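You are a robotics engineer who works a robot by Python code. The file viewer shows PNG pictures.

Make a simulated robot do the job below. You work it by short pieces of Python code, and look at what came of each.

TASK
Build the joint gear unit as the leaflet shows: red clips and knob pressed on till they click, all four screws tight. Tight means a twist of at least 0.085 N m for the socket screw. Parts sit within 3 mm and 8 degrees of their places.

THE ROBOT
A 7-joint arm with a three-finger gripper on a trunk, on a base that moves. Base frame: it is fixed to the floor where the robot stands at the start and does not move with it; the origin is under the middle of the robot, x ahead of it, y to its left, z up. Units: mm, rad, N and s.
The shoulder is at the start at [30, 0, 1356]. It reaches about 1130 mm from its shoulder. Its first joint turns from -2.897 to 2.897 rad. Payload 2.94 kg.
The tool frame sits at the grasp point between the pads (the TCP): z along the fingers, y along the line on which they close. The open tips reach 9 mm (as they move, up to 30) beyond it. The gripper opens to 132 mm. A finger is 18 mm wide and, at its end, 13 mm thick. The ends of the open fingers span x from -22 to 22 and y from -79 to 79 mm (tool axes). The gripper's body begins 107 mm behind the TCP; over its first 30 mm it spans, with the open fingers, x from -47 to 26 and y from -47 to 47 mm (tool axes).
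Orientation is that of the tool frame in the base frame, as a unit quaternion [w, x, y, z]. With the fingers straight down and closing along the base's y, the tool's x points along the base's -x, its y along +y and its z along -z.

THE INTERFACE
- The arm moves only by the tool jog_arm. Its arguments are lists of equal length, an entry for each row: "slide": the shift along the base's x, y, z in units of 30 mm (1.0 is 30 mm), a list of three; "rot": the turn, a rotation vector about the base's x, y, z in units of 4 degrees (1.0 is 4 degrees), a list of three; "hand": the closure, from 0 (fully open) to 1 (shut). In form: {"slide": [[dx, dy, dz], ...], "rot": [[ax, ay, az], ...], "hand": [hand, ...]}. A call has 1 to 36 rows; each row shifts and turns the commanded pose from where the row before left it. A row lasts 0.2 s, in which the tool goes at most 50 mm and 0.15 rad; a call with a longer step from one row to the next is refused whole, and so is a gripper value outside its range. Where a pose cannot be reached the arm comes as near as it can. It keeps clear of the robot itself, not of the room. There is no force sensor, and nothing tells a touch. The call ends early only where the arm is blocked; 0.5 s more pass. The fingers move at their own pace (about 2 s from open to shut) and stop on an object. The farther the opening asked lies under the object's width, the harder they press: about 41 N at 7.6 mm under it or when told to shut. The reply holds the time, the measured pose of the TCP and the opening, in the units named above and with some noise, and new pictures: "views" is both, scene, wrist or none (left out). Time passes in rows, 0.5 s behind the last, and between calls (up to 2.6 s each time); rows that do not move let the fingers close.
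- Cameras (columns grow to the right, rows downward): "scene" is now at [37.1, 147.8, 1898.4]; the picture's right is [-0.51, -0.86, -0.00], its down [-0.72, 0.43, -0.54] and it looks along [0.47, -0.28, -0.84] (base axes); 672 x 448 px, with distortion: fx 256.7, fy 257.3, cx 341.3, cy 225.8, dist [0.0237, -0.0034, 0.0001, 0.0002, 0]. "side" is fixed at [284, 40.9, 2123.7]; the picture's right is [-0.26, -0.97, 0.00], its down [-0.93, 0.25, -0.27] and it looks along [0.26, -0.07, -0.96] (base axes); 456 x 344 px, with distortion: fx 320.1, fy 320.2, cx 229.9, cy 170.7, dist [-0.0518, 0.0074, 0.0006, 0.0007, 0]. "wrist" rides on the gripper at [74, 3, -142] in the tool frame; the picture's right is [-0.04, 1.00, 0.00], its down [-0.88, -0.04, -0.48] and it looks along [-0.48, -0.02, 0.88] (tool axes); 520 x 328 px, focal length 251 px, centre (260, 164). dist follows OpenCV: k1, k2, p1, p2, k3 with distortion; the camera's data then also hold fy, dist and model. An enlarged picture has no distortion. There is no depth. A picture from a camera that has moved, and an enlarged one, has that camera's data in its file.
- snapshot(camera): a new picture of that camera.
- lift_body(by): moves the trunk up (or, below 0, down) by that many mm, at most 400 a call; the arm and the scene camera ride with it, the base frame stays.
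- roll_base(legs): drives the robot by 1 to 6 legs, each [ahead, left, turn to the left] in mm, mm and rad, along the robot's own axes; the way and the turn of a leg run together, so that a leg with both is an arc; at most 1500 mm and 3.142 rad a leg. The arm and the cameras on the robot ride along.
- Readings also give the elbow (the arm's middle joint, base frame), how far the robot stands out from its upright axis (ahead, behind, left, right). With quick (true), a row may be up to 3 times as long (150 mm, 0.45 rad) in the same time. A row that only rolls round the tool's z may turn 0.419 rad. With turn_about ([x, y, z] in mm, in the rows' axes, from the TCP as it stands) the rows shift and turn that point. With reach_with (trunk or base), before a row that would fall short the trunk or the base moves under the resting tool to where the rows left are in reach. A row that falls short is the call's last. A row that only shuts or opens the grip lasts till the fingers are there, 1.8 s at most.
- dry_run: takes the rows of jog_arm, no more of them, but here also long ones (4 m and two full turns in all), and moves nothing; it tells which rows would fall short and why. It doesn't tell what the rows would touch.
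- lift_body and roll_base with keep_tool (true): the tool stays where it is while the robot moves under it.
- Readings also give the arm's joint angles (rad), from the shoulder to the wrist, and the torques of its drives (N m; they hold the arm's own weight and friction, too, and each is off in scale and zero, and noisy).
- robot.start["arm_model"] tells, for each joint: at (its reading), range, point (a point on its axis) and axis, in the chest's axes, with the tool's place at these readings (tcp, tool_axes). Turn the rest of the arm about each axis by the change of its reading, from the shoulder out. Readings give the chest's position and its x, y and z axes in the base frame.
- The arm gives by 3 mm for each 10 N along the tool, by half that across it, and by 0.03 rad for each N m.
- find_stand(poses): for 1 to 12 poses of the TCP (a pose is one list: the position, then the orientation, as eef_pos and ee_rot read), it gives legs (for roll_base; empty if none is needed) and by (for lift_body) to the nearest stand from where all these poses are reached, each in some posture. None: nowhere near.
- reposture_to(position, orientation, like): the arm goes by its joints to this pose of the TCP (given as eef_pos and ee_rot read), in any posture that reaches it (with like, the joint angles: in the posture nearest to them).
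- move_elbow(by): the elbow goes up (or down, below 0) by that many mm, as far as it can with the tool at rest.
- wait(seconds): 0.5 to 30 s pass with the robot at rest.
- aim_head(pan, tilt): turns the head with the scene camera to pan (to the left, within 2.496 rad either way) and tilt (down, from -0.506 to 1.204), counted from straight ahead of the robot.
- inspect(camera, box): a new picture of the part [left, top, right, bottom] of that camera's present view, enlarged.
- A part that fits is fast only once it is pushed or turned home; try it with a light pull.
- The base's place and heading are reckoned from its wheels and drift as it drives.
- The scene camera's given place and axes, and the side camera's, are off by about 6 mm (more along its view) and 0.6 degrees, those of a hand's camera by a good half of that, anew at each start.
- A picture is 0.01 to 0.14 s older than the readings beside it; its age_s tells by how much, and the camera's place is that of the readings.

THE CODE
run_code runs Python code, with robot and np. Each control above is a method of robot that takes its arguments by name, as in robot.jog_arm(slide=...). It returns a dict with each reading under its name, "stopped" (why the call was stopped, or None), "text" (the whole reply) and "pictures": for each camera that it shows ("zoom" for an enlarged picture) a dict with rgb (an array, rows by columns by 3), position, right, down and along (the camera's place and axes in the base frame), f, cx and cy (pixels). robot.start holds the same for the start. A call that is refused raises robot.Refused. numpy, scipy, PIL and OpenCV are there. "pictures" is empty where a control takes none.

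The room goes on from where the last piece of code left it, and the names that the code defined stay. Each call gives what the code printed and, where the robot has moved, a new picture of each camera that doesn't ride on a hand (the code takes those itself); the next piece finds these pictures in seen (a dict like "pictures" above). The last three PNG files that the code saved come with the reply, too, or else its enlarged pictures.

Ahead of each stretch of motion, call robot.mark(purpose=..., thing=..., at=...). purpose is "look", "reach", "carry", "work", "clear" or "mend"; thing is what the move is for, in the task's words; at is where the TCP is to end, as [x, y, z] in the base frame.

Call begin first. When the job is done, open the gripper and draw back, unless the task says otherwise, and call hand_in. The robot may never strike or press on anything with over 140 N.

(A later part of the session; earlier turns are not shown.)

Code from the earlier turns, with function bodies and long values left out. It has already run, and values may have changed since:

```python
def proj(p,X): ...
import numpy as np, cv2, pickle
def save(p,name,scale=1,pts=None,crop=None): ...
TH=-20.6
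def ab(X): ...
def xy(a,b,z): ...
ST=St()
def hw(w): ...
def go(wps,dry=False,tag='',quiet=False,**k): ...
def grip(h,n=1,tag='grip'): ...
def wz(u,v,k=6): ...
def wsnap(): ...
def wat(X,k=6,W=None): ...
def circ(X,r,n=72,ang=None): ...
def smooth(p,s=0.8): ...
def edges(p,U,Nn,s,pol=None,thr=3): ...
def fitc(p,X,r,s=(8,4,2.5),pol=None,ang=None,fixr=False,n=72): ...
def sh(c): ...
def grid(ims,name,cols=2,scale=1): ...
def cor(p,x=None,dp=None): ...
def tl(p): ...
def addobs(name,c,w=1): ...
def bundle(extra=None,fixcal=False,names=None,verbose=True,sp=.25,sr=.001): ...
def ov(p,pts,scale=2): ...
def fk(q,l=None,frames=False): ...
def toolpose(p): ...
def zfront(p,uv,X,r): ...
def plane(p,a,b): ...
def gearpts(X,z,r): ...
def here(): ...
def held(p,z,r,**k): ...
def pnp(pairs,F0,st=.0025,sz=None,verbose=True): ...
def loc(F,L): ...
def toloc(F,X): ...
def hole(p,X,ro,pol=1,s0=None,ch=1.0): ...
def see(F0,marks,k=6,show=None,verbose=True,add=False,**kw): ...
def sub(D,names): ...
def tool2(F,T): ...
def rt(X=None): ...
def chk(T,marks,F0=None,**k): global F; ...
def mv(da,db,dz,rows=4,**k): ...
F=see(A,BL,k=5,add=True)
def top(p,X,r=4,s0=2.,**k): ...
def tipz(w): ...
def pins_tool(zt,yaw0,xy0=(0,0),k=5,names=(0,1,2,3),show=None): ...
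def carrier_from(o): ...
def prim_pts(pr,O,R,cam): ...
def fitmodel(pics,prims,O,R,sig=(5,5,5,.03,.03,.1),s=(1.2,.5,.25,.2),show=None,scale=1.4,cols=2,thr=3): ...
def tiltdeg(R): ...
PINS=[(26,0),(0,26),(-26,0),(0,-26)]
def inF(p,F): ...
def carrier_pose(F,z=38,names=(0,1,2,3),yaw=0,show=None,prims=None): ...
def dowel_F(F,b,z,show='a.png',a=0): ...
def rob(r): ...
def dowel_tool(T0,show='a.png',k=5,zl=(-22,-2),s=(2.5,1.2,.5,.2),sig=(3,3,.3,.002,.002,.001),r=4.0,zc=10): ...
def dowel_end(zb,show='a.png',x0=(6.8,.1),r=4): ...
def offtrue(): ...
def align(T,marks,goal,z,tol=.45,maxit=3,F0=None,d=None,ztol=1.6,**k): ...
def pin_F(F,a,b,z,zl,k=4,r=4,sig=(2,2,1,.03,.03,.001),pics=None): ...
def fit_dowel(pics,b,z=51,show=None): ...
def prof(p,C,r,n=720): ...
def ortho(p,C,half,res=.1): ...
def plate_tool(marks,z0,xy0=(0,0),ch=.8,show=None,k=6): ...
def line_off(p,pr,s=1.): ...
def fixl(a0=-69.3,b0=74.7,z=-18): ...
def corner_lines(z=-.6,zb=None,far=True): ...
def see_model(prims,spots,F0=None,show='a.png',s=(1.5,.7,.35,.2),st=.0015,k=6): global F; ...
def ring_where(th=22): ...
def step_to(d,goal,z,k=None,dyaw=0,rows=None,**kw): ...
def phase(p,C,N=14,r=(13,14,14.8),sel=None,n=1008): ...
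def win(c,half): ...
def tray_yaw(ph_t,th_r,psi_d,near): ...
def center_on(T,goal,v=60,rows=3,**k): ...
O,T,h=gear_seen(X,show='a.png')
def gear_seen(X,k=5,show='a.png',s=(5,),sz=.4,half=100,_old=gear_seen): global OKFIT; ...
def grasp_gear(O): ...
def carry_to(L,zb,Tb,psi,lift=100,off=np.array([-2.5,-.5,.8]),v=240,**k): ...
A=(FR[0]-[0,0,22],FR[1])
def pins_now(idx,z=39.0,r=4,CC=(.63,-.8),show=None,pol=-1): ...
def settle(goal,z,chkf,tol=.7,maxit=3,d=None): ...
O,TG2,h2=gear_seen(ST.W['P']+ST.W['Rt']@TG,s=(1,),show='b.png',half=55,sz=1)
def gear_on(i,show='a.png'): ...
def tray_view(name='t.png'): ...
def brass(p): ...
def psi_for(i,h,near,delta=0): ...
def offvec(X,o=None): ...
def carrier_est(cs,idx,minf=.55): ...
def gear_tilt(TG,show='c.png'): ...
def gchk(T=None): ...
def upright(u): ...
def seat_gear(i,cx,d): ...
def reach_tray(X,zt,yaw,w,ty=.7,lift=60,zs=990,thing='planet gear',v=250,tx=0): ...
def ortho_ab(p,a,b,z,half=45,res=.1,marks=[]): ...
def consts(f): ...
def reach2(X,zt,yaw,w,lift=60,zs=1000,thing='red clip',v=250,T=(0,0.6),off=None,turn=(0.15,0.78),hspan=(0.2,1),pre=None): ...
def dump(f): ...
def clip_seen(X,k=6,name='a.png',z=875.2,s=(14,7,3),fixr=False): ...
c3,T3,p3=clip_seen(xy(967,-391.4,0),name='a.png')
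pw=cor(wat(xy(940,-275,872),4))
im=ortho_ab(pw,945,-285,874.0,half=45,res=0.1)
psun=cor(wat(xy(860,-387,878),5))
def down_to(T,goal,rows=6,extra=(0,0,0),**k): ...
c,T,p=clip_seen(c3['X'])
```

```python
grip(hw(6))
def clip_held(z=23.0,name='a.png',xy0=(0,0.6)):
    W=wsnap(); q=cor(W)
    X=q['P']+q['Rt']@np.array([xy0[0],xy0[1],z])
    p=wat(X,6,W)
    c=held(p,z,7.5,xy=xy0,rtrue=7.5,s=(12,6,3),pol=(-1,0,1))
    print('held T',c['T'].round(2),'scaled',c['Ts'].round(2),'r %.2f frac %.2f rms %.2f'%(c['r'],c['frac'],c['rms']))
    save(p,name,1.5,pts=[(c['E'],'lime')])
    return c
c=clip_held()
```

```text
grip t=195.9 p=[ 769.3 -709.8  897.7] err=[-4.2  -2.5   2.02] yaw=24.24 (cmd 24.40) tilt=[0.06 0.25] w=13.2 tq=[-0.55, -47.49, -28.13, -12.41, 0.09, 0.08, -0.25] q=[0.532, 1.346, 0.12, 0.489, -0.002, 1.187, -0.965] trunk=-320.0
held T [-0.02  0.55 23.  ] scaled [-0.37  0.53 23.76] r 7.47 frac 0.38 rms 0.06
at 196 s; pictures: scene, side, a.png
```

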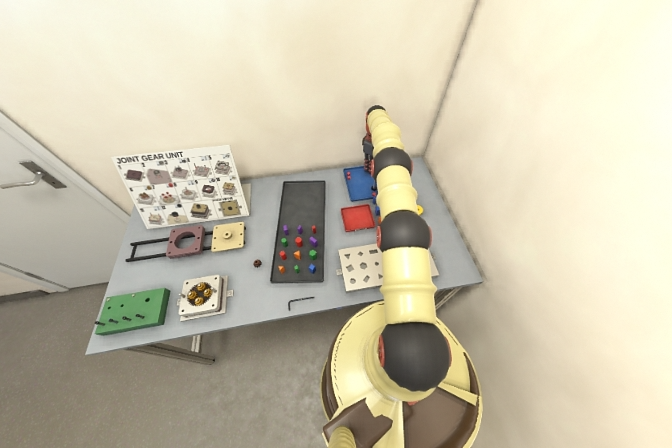

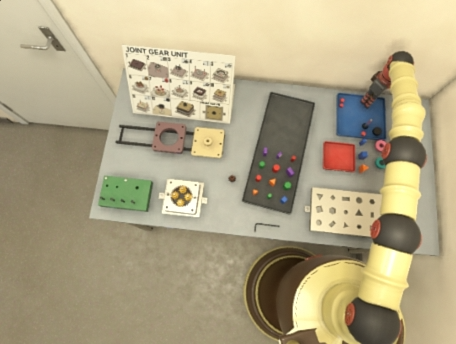

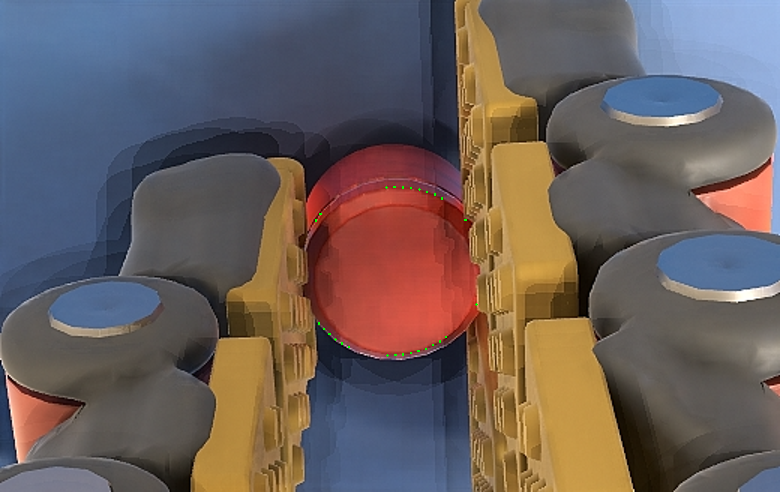

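```python
TC=np.array([0.0,0.55,32.5])
L=(0.1-0.45,-26.4)
robot.mark(purpose='carry',thing='red clip',at=(loc(A,(L[0],L[1],32))+np.array([0,0,32.5])).round(1).tolist())
carry_to(L,52,TC,45,lift=105,off=offvec(A[0]))
c=clip_held()
d,y=gchk(TC)
print(PINS)
for f in [pins_now,carrier_est,see]: dump(f)
```

```text
t=202.3 p=[550.5 125.8 974.4] err=[-5.38 -1.5   4.57] yaw=24.35 (cmd 24.24) tilt=[0.09 0.14] w=13.2 tq=[-1.33, -34.96, -25.34, -10.2, -0.01, 0.2, -0.25] q=[-0.67, 0.522, 0.545, 1.326, 0.002, 0.744, 0.237] trunk=-320.0
held T [-0.22  0.97 23.  ] scaled [ 0.17  0.99 22.16] r 7.54 frac 0.35 rms 0.04
part in plate frame [ -2.16 -27.76  55.7 ]  radial -24.71 tang -12.84 | frame [473.03 339.67 886.16] -20.79 | P-C r,t,z -4.98 2.02 4.56
   hand yaw to ring 45.1 off [-5.82  1.71  3.5 ]
[(26, 0), (0, 26), (-26, 0), (0, -26)]
pins_now : build_list:0 =>out
 build_list:0 =>ims
 idx get_iter: for_iter:to L5 =>i
 np .array|self PINS i binary_subscr: 0 binary_subscr: CC 0 binary_subscr: op+ PINS i binary_subscr: 1 binary_subscr: CC 1 binary_subscr: op+ z build_list:3 call:1 =>X
 inF wz build_list:0 proj inF ST .W F call:2 X call:2 0 binary_subscr: list_extend: 6 list_append: call_intrinsic_1:INTRINSIC_LIST_TO_TUPLE call_function_ex: F call:2 =>p
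 fitc p, X r (7, 4, 2.5) pol True ('s', 'pol', 'fixr') call_kw:6 =>c
 print '  pin' i, c pop_jump_if_not_none:to L2 None jump_forward:to L3 c 'X' binary_subscr: round c 'frac' binary_subscr: 2 call:2 build_tuple:2 call:3 pop_top:
 out .append|self c call:1 pop_top:
 c to_bool: pop_jump_if_true:to L4 jump_backward:to L1 ims .append|self ov p, c 'E' binary_subscr: 'red' build_tuple:2 build_list:1 1 call:3 call:1 pop_top:
 jump_backward:to L1 end_for: pop_top:
 show to_bool: pop_jump_if_false:to L6 grid ims, show 2 call:3 pop_top:
 out return_value: 

carrier_est : zip cs, idx call:2 get_iter: load_fast_and_clear:c load_fast_and_clear:i swap: build_list:0 swap: get_iter: for_iter:to L4 unpack_sequence: store_fast_store_fast:c, i c pop_jump_if_not_none:to L2 jump_backward:to L1 c 'frac' binary_subscr: minf compare_op:bool(>) pop_jump_if_true:to L3 jump_backward:to L1 np .array|self PINS i binary_subscr: float call:2 c 'X' binary_subscr: None 2 binary_slice: build_tuple:2 list_append: jump_backward:to L1 end_for: pop_top:
 swap: =>i
 =>c
 store_deref:L L build_tuple:1 <code object f at 0x7f10fc711b30, file "code87", line 5> make_function: set_function_attribute:closure =>f
 least_squares f np .zeros|self 3 call:1 call:2 .x =>x
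 print 'carrier' x len L call:1 call:3 pop_top:
 x return_value: swap: pop_top:
 swap: =>i
 =>c
 reraise: 

see : cor wsnap call:0 call:1 =>W
 build_list:0 =>prs
 build_list:0 =>ims
 marks .items|self call:0 get_iter: extended_arg: for_iter:to L14 unpack_sequence: =>n
 unpack_sequence: store_fast_store_fast:L, ro loc F0, L call:2 =>X
 proj W, X call:2 0 binary_subscr: unpack_sequence: store_fast_store_fast:u, v 8 u swap: copy: compare_op:bool(<) pop_jump_if_false:to L2 512 compare_op:bool(<) pop_jump_if_false:to L5 jump_forward:to L3 pop_top:
 jump_forward:to L5 8 v swap: copy: compare_op:bool(<) pop_jump_if_false:to L4 320 compare_op:bool(<) pop_jump_if_true:to L6 jump_forward:to L5 pop_top:
 jump_backward:to L1 wz u, v k call:3 =>p
 hole p X, ro build_tuple:3 build_map: kw dict_merge: call_function_ex: =>c
 c None is_op: copy: to_bool: pop_jump_if_false:to L7 pop_top:
 c 'frac' binary_subscr: 0.7 compare_op:> copy: to_bool: pop_jump_if_false:to L7 pop_top:
 abs c 'r' binary_subscr: ro op- call:1 0.2 compare_op:< =>good
 verbose to_bool: pop_jump_if_false:to L11 good to_bool: pop_jump_if_false:to L8 c 'frac' binary_subscr: 0.9 compare_op:bool(>) pop_jump_if_true:to L11 print '  ' n sh c call:1 good to_bool: pop_jump_if_false:to L9 'used' jump_forward:to L10 'dropped' call:4 pop_top:
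 good to_bool: pop_jump_if_false:to L12 prs .append|self L c build_tuple:2 call:1 pop_top:
 add to_bool: pop_jump_if_false:to L12 addobs n c call:2 pop_top:
 c pop_jump_if_not_none:to L13 jump_backward:to L1 c 'uv' binary_subscr: 2 op* unpack_sequence: store_fast_store_fast:u, v ims .append|self ov p c 'E' binary_subscr: 'lime' build_tuple:2 build_list:1 2 call:3 .crop|self u 130 op- v 130 op- u 130 op+ v 130 op+ build_tuple:4 call:1 call:1 pop_top:
 extended_arg: jump_backward:to L1 end_for: pop_top:
 show to_bool: pop_jump_if_false:to L15 grid ims, show 4 call:3 pop_top:
 pnp prs, F0 None 2 binary_slice: verbose ('verbose',) call_kw:3 =>F
 W ST store_attr:W
 prs ST store_attr:prs
 F return_value:
at 202 s; pictures: scene, side, a.png, w.png
```

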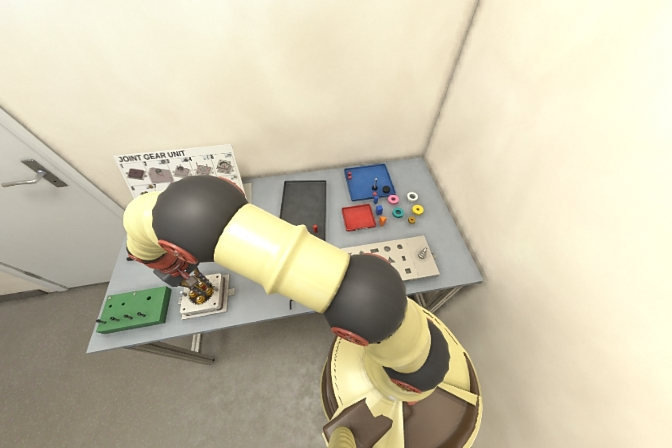

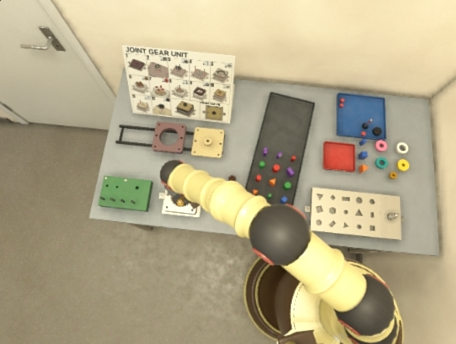

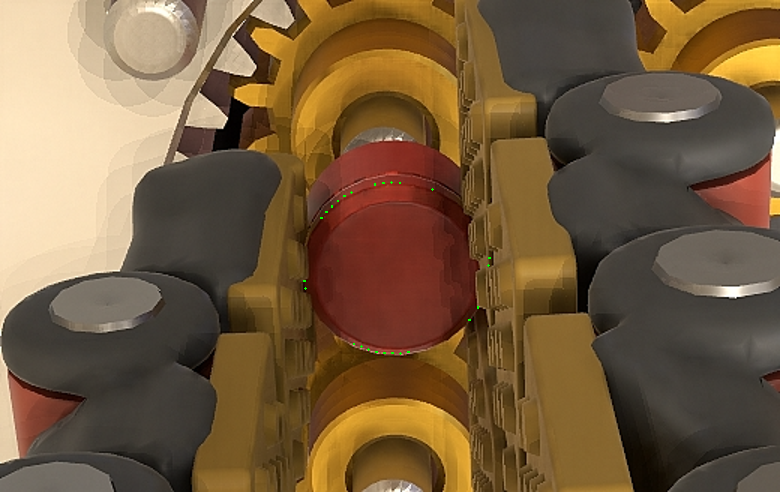

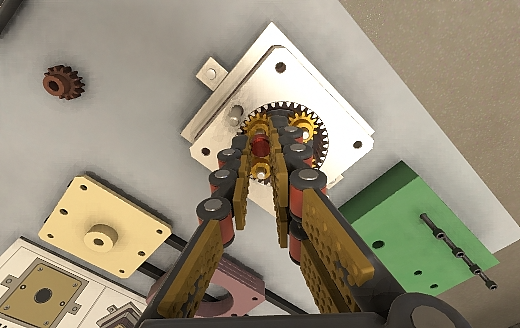

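```python
cs=pins_now([0,2],39.0,4,(0.1,-0.4),show='a.png')
x=carrier_est(cs,[0,2],0.5)
# hub of the right planet
p=inF(wat(loc(F,(0,-26,32)),6,ST.W),F)
h=fitc(p,np.array([-0.35,-26.4,32]),9,s=(8,4,2.5),ang=np.linspace(170,280,40),n=40)
h2=fitc(p,np.array([-0.35,-26.4,32]),5,s=(8,4,2.5),ang=np.linspace(150,300,40),n=40)
print(h['X'],h['r'],h['frac'],h2['X'],h2['r'],h2['frac'])
save(p,'b.png',1.5,pts=[(h['E'],'lime'),(h2['E'],'blue'),(proj(p,circ(np.array([-0.35,-26.4,39]),4,40)),'red')])
```

```text
pin 0 (array([25.75, -0.45, 39.  ]), np.float64(0.44))
  pin 2 (array([-25.41,  -1.09,  39.  ]), np.float64(0.24))
Traceback (most recent call last):
  File "code107", line 2, in <module>
    x=carrier_est(cs,[0,2],0.5)
  File "code87", line 6, in carrier_est
    x=least_squares(f,np.zeros(3)).x; print('carrier',x,len(L)); return x
      ~~~~~~~~~~~~~^^^^^^^^^^^^^^^
  File "code87", line 5, in f
    def f(x): return np.r_[np.concatenate([(x[:2]+Rz(x[2])[:2,:2]@a-b)/.1 for a,b in L]),x[2]/1.0]
                           ~~~~~~~~~~~~~~^^^^^^^^^^^^^^^^^^^^^^^^^^^^^^^^^^^^^^^^^^^^^^^
ValueError: need at least one array to concatenate
at 202 s; pictures: a.png
```

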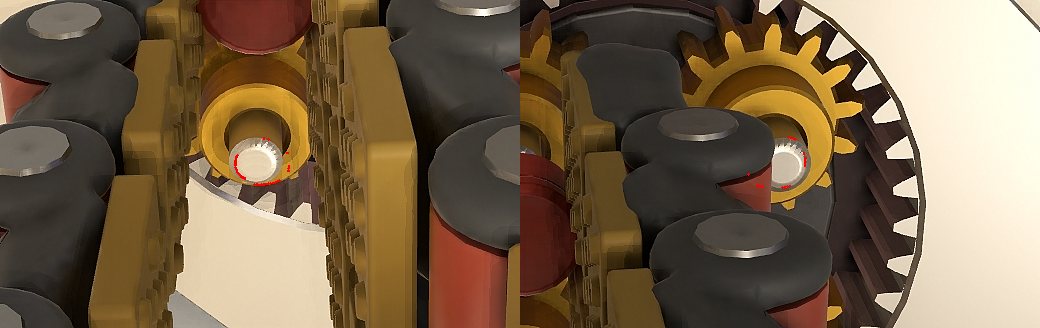

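```python
cs=pins_now([0,2,3],39.0,4,(0.1,-0.4),show='a.png',pol=(0.6,0,-1))
x=carrier_est(cs,[0,2,3],0.3)
```

```text
pin 0 (array([26.25, -1.46, 39.  ]), np.float64(0.85))
  pin 2 (array([-25.71,  -0.28,  39.  ]), np.float64(0.6))
  pin 3 (array([ -0.3 , -26.84,  39.  ]), np.float64(0.32))
carrier [ 0.27 -0.86 -1.27] 3
at 202 s; pictures: a.png
```

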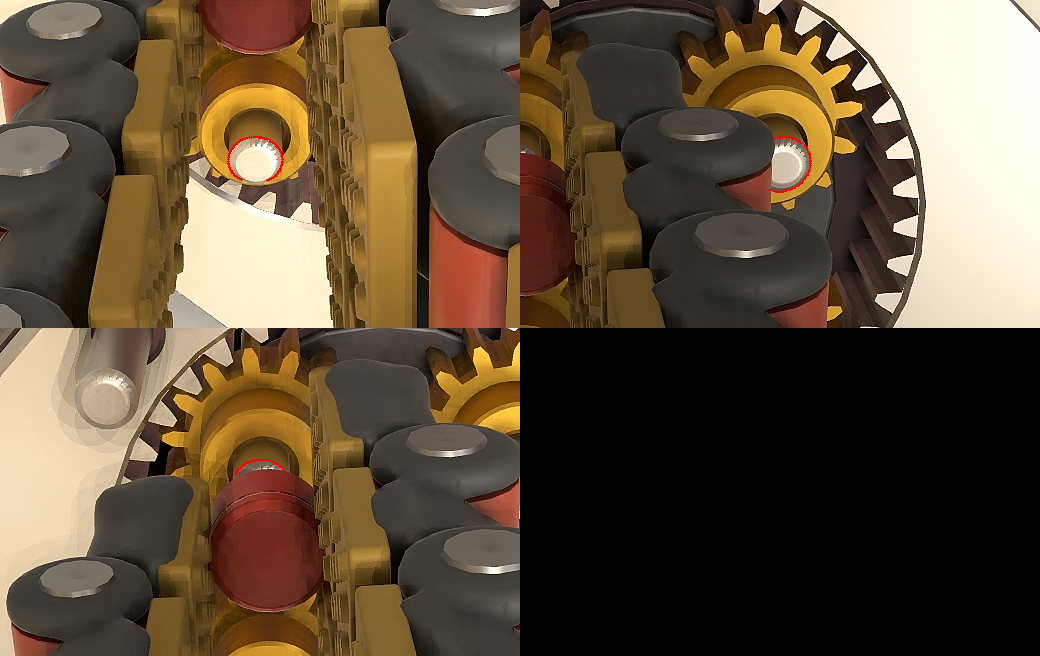

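```python
G=(-0.3,-26.85)
step_to(d,G,42.5)
d,y=gchk(TC)
```

```text
t=203.7 p=[551.9 125.9 961.7] err=[-4.6  -1.03  2.48] yaw=24.35 (cmd 24.24) tilt=[0.09 0.14] w=13.2 tq=[-0.85, -34.6, -24.95, -10.08, 0.03, 0.1, -0.27] q=[-0.668, 0.541, 0.55, 1.316, 0.0, 0.73, 0.236] trunk=-320.0
part in plate frame [ -0.33 -27.4   43.57]  radial -23.42 tang -14.23 | frame [472.76 339.27 886.05] -20.78 | P-C r,t,z -4.41 1.35 2.93
   hand yaw to ring 45.1 off [-4.78  1.02  1.98]
at 204 s; pictures: scene, side, w.png
```

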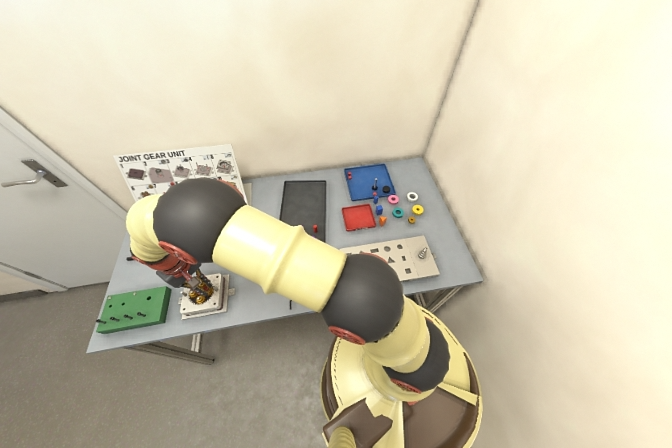

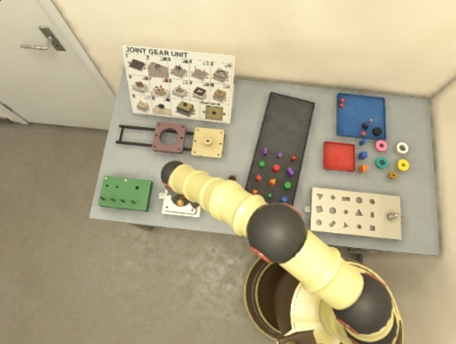

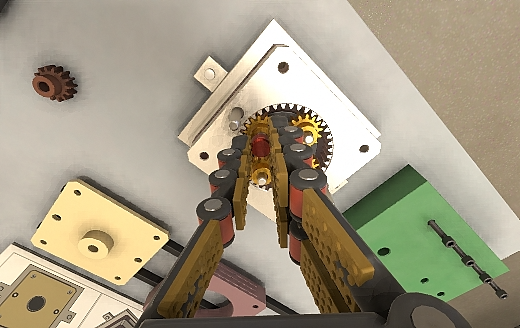

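```python
robot.mark(purpose='work',thing='red clip',at=(loc(A,(G[0],G[1],32))+np.array([0,0,32.5])).round(1).tolist())
step_to(d,G,33.0,k=0.4)
d,y=gchk(TC)
c=clip_held()
```

```text
t=205.0 p=[551.1 125.9 950.5] err=[-5.3  -1.25  0.97] yaw=24.35 (cmd 24.24) tilt=[0.11 0.02] w=13.2 tq=[-1.63, -34.58, -23.72, -8.2, 0.03, 0.5, -0.22] q=[-0.67, 0.553, 0.559, 1.314, 0.0, 0.71, 0.237] trunk=-320.0
part in plate frame [ -0.65 -27.46  32.35]  radial -23.64 tang -13.99 | frame [472.29 339.21 885.43] -20.78 | P-C r,t,z -5.11 1.73 0.77
   hand yaw to ring 45.1 off [-5.12  1.06  0.46]
held T [-0.28  0.9  23.  ] scaled [ 0.25  0.92 21.84] r 7.55 frac 0.56 rms 0.04
at 205 s; pictures: scene, side, w.png, a.png
```

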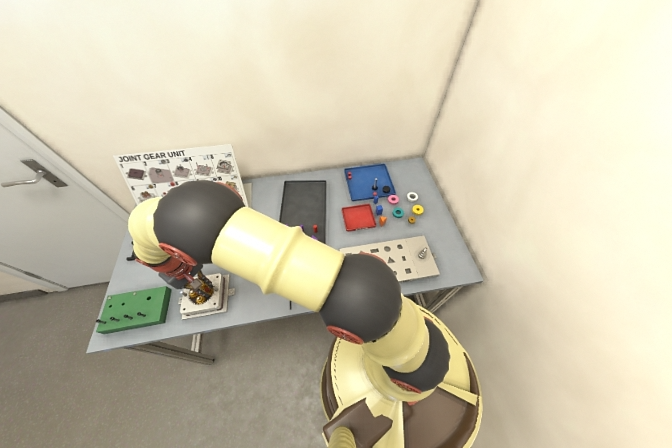

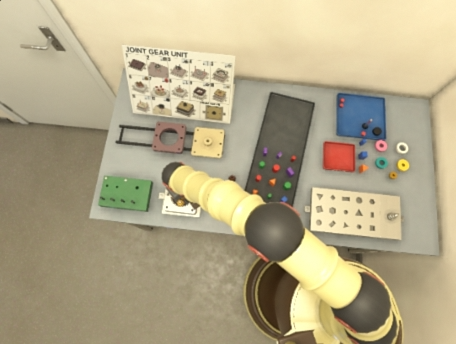

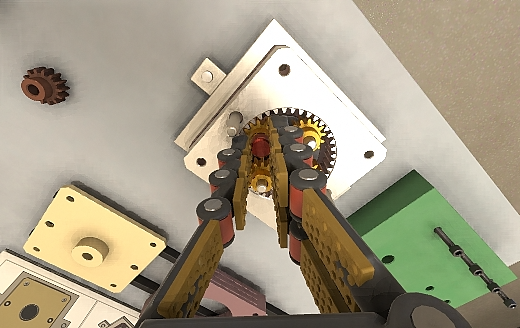

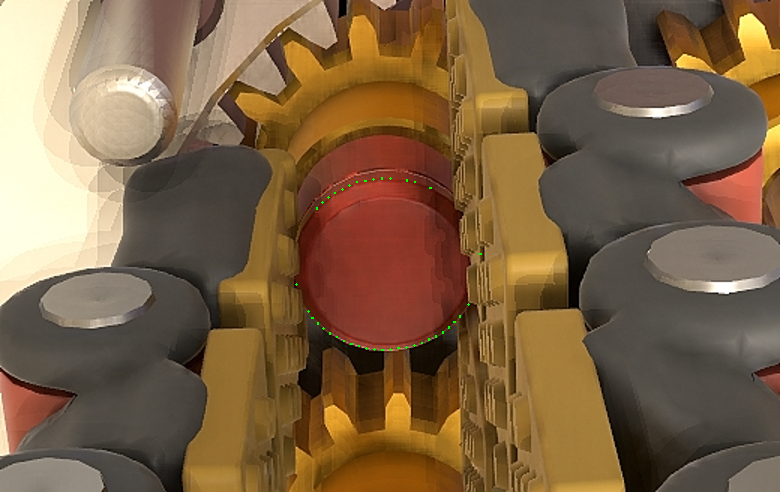

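```python
Cn=ST.C.copy()
go([ST.C+np.array([0,0,-9.0])],minrows=5)
d,y=gchk(TC)
c=clip_held()
```

```text
t=206.1 p=[552.4 125.6 949.5] err=[-4.   -1.55  8.97] yaw=24.24 (cmd 24.24) tilt=[ 0.02 -0.11] w=13.2 tq=[-2.04, -25.34, -17.92, -5.73, 0.19, -0.45, -0.23] q=[-0.668, 0.564, 0.555, 1.306, 0.0, 0.71, 0.237] trunk=-320.0
part in plate frame [ -0.19 -27.22  31.05]  radial -23.20 tang -14.24 | frame [472.52 340.1  886.04] -20.80 | P-C r,t,z -3.78 1.82 9.12
   hand yaw to ring 45.1 off [-4.73  0.79  8.15]
held T [-0.32  0.88 23.  ] scaled [ 0.37  0.9  21.52] r 7.57 frac 0.51 rms 0.04
at 206 s; pictures: scene, side, w.png, a.png
```

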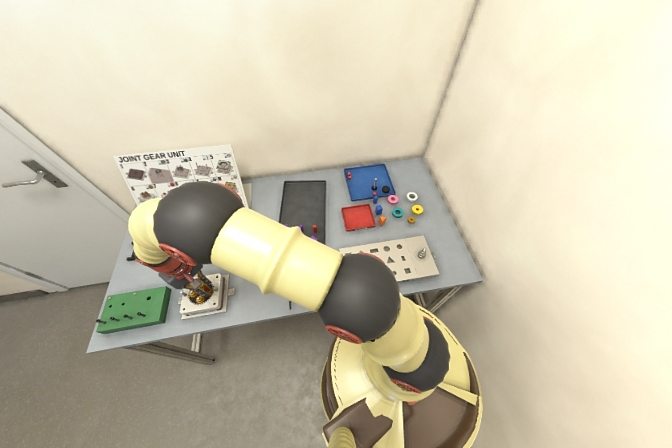

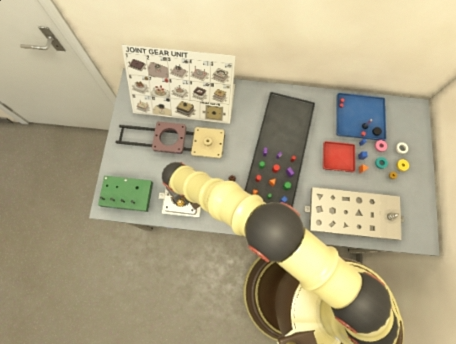

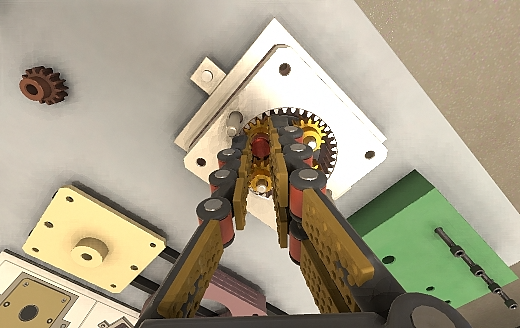

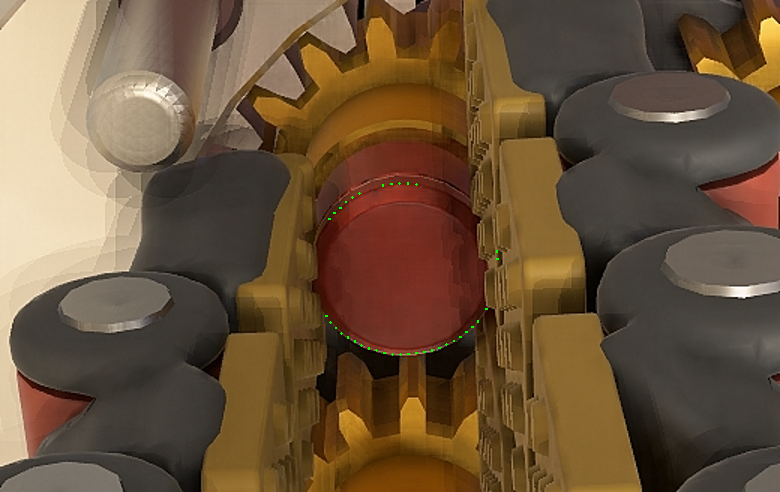

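```python
def hubpic(L,name):
    p=inF(wat(loc(F,(L[0],L[1],30)),4,ST.W),F); 
    return p
pp=hubpic(G,'')
go([Cn+np.array([0,0,3.5])],minrows=4)
d,y=gchk(TC)
pq=hubpic(G,'')
grid([pp,pq],'g.png',1,1.6)
cs=pins_now([0,2],39.0,4,(0.27,-0.86),pol=(0.6,0,-1))
```

```text
t=207.3 p=[551.4 127.9 952.3] err=[-5.    0.75 -0.73] yaw=24.24 (cmd 24.24) tilt=[-0.25  0.06] w=13.2 tq=[-1.67, -37.96, -27.08, -10.3, 0.15, 0.45, -0.29] q=[-0.672, 0.552, 0.555, 1.314, -0.003, 0.717, 0.241] trunk=-320.0
part in plate frame [ -0.79 -26.79  34.57]  radial -23.16 tang -13.50 | frame [472.03 340.44 885.92] -20.83 | P-C r,t,z -3.55 3.28 0.04
   hand yaw to ring 45.1 off [-4.55  1.61 -0.82]
  pin 0 (array([27.15, -0.34, 39.  ]), np.float64(0.85))
  pin 2 (array([-25.89,  -1.48,  39.  ]), np.float64(0.07))
at 207 s; pictures: scene, side, w.png, g.png
```

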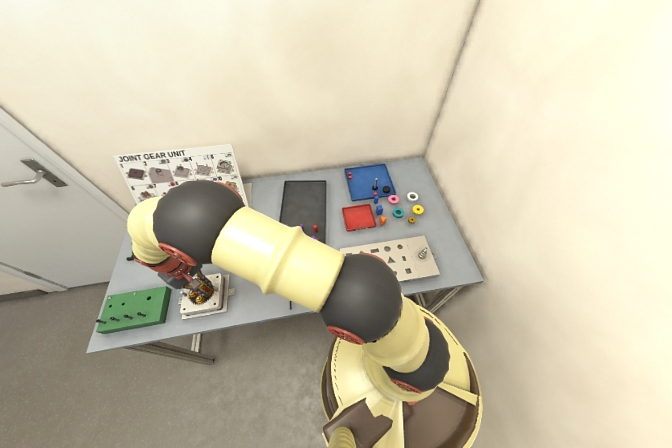

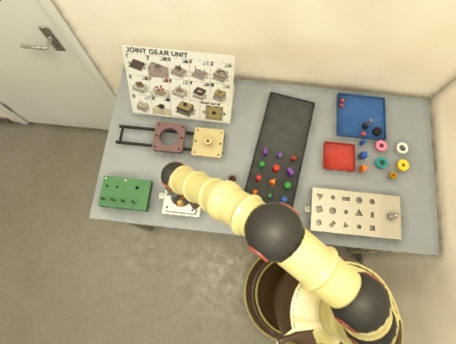

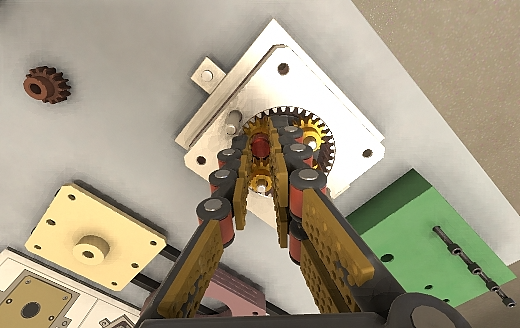

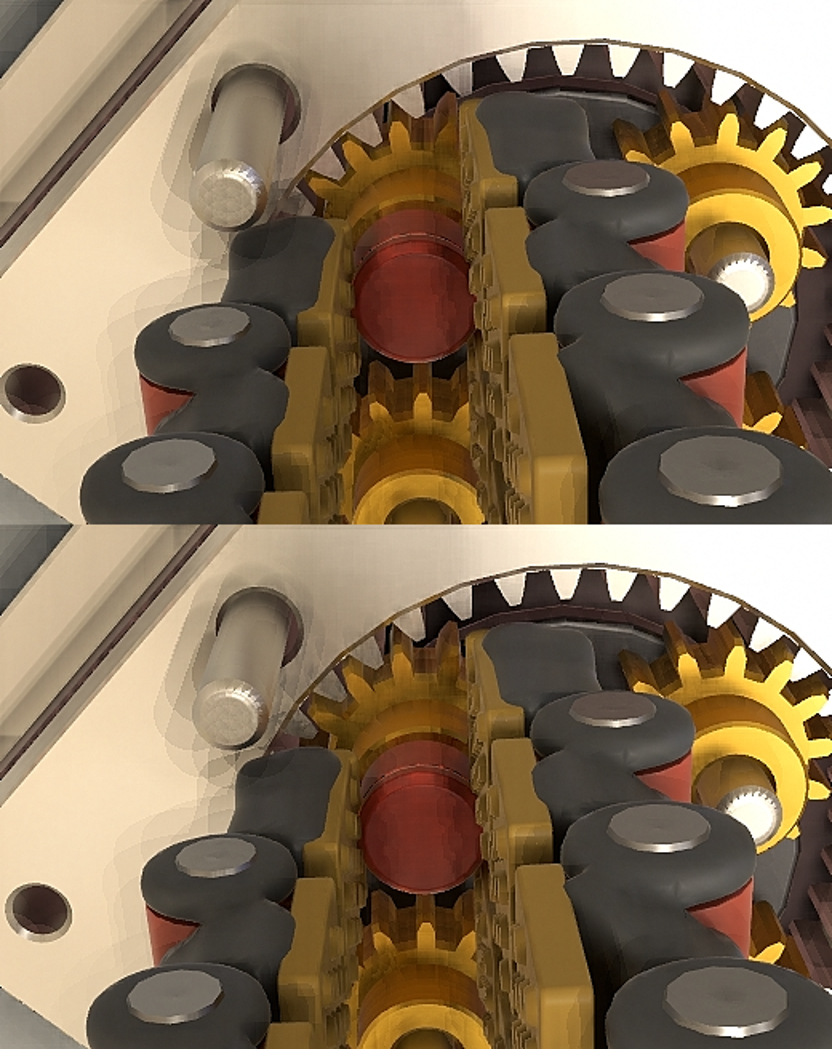

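```python
go([Cn+np.array([0,0,-0.8])],minrows=2,quiet=True)
robot.mark(purpose='clear',thing='red clip',at=(ST.p+np.array([0,0,60])).round(1).tolist())
grip(hw(22))
d,y=gchk(TC)
p=inF(wat(loc(F,(G[0],G[1],41.5)),6,ST.W),F)
c=fitc(p,np.array([G[0],G[1],41.5]),7.5,s=(10,6,3),pol=(-1,1,0)); print(c['X'],c['r'],c['frac'])
save(p,'a.png',1.5,pts=[(c['E'],'lime')])
cs=pins_now([0],39.0,4,(0.27,-0.86),pol=(0.6,0,-1))
X4=xy(823.8,-378.2,0)
ok=reach_tray(X4,917,TH-15,50,tx=6.3,ty=-14,lift=65,zs=1000,thing='red clip')
W=wsnap(); save(W,'w.png',2)
c4,T4,p=clip_seen(X4,name='b.png')
```

```text
grip t=209.0 p=[549.2 126.1 951.3] err=[-7.2  -1.05  2.57] yaw=24.24 (cmd 24.24) tilt=[-0.25  0.06] w=22.4 tq=[-0.7, -34.98, -25.36, -9.54, 0.13, 0.19, -0.28] q=[-0.672, 0.555, 0.557, 1.314, -0.003, 0.712, 0.243] trunk=-320.0
part in plate frame [ -2.39 -27.65  32.77]  radial -24.74 tang -12.58 | frame [472.32 339.87 886.25] -20.87 | P-C r,t,z -5.47 3.62 2.86
   hand yaw to ring 45.1 off [-6.14  2.51  1.67]
[ -1.32 -26.7   41.5 ] 7.486862711845295 1.0
  pin 0 (array([26.57, -1.19, 39.  ]), np.float64(0.24))
 t=214.9 p=[ 650.5 -637.3  917.7] err=[-5.03 -1.75  1.4 ] yaw=-35.75 (cmd -35.60) tilt=[0.04 0.11] w=50.4 tq=[-1.2, -39.71, -25.78, -10.4, -0.04, 0.02, -0.23] q=[0.532, 0.763, 0.478, 1.101, 0.002, 0.792, 0.08] trunk=-320.0
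clip ab [ 823.71 -378.52  875.2 ] r 7.46 frac 1.00 rms 0.03 tool [  5.29 -12.88  42.93] P-C [-5.73 -1.23  1.8 ]
at 215 s; pictures: scene, side, a.png, w.png, b.png
```

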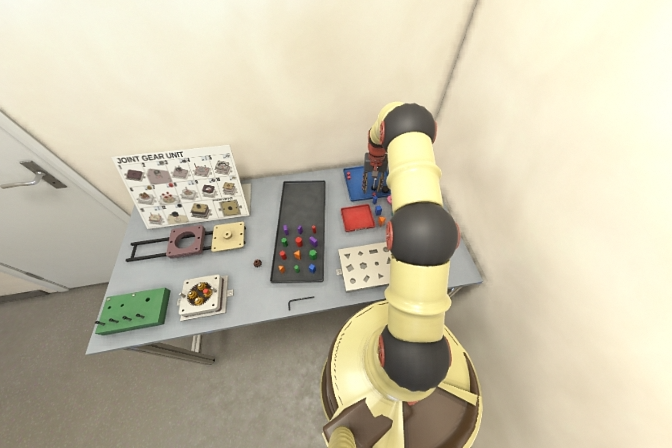

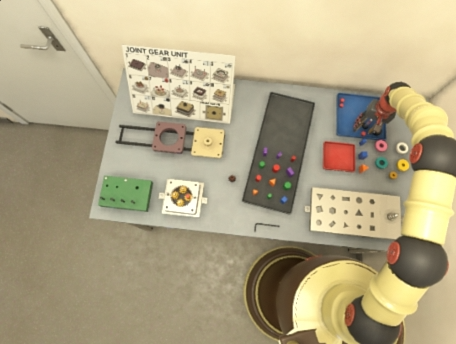

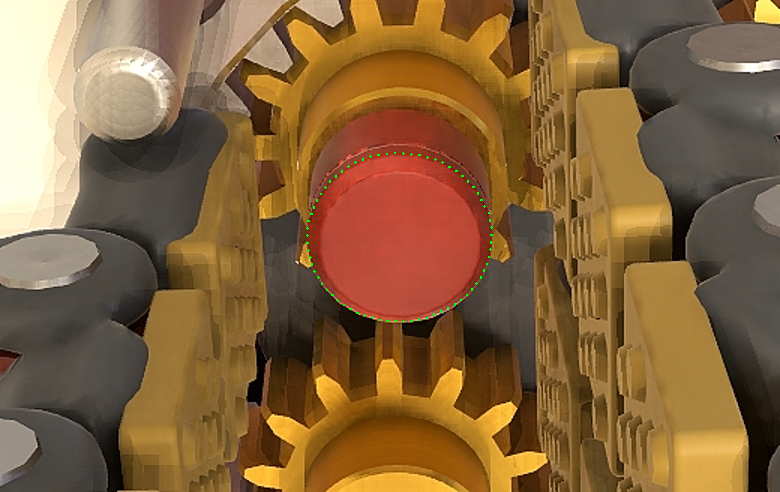

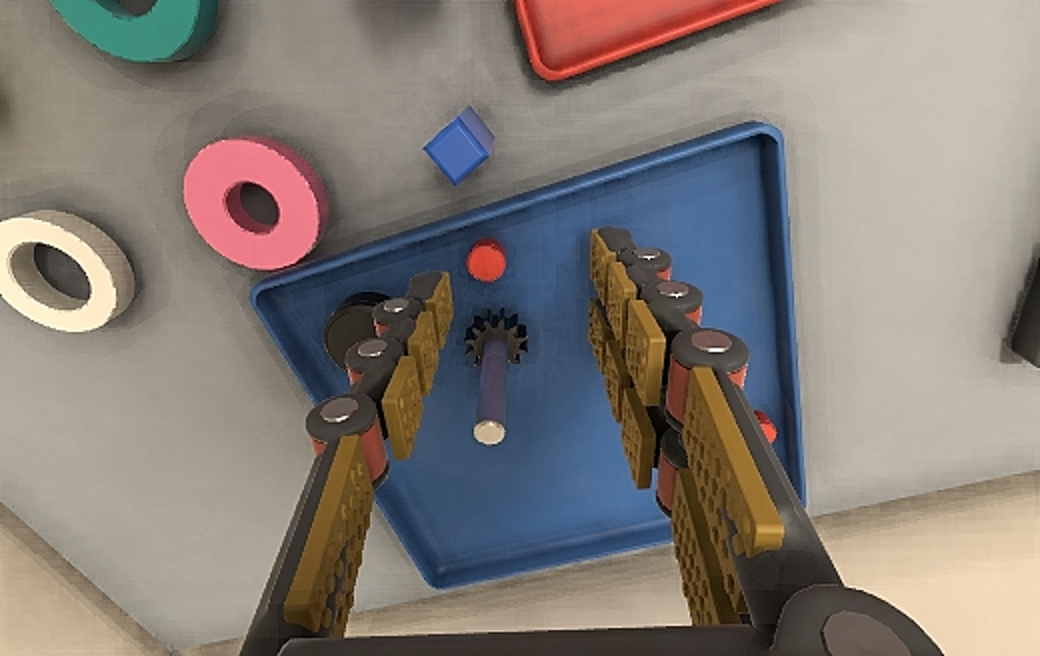

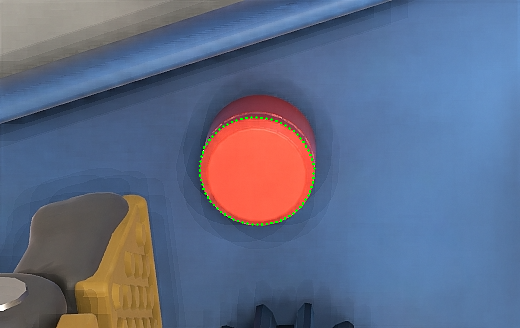

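```python
def foot(P,R,w,z):
    out=[]
    for (x0,x1,y0,y1) in [(-9,9,-w/2-13,-w/2),(4,22,w/2,w/2+13),(-22,-4,w/2,w/2+13)]:
        cs=[(x0,y0),(x1,y0),(x1,y1),(x0,y1),(x0,y0)]
        for a_,b_ in zip(cs[:-1],cs[1:]):
            for t in np.linspace(0,1,25):
                q=np.array(a_)*(1-t)+np.array(b_)*t
                X=P+R@np.array([q[0],q[1],0]); X[2]=z; out.append(X)
    return np.array(out)
def showfoot(Xc,goal,w,name='f.png',k=2.5,z=874.0):
    p=cor(wat(np.r_[Xc[:2],z],k)); R=p['Rt']
    P=Xc-R@np.array([goal[0],goal[1],0])
    save(p,name,2,pts=[(proj(p,foot(P,R,w,z)),'yellow'),(proj(p,foot(P,R,15,z)),'lime')])
showfoot(c4['X'],(6.3,-14),50)
```

```text
at 215 s; pictures: f.png
```

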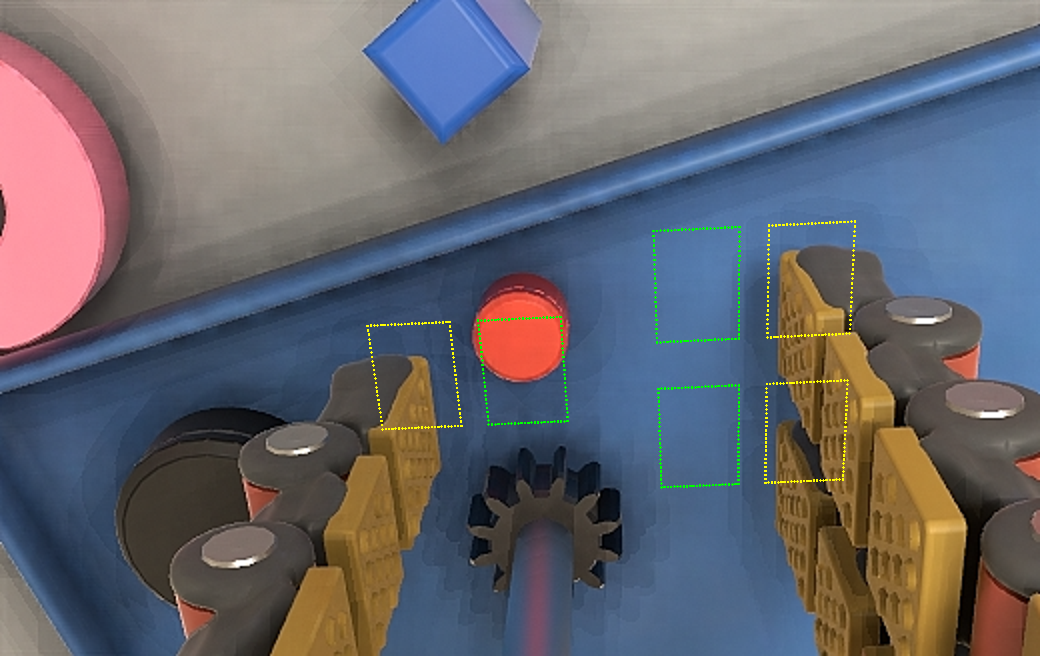

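```python
down_to(T4,(6.3,-14,25.2),rows=5)
c4,T4,p=clip_seen(c4['X'],name='b.png',k=4)
```

```text
t=216.2 p=[ 651.4 -635.3  900.9] err=[-5.6  -0.07  2.33] yaw=-35.75 (cmd -35.60) tilt=[0.04 0.11] w=50.4 tq=[-0.77, -39.5, -26.32, -10.63, 0.17, -0.03, -0.25] q=[0.531, 0.792, 0.483, 1.087, 0.002, 0.775, 0.082] trunk=-320.0
clip ab [ 824.41 -378.02  875.2 ] r 7.49 frac 1.00 rms 0.04 tool [  5.45 -14.19  25.85] P-C [-5.53 -0.35  2.46]
at 216 s; pictures: scene, side, b.png
```

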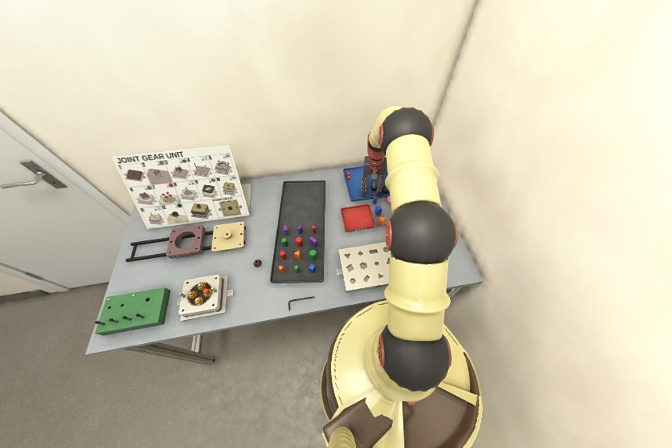

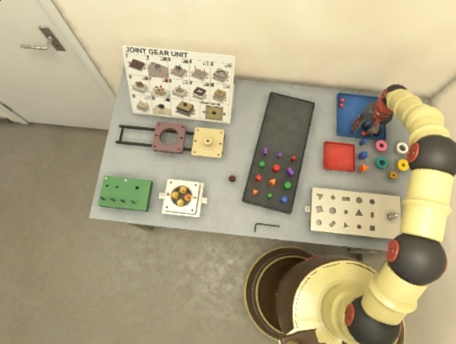

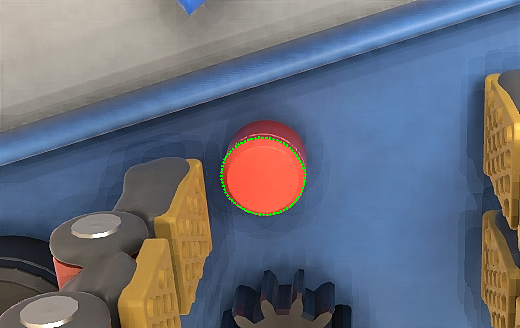

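```python
down_to(T4,(6.4,-14.2,24.2),rows=2,quiet=True)
grip(hw(7))
c=clip_held(z=24.0,xy0=(6.3,0))
```

```text
grip t=218.3 p=[ 653.2 -637.4  899.3] err=[-4.58 -1.63  2.39] yaw=-35.64 (cmd -35.60) tilt=[ 0.07 -0.14] w=14.5 tq=[-0.91, -39.84, -25.86, -9.99, 0.13, 0.12, -0.3] q=[0.532, 0.799, 0.482, 1.08, 0.003, 0.771, 0.08] trunk=-320.0
held T [ 7.19 -0.14 24.  ] scaled [ 3.47 -0.34 33.05] r 7.11 frac 0.53 rms 0.05
at 218 s; pictures: scene, side, a.png
```

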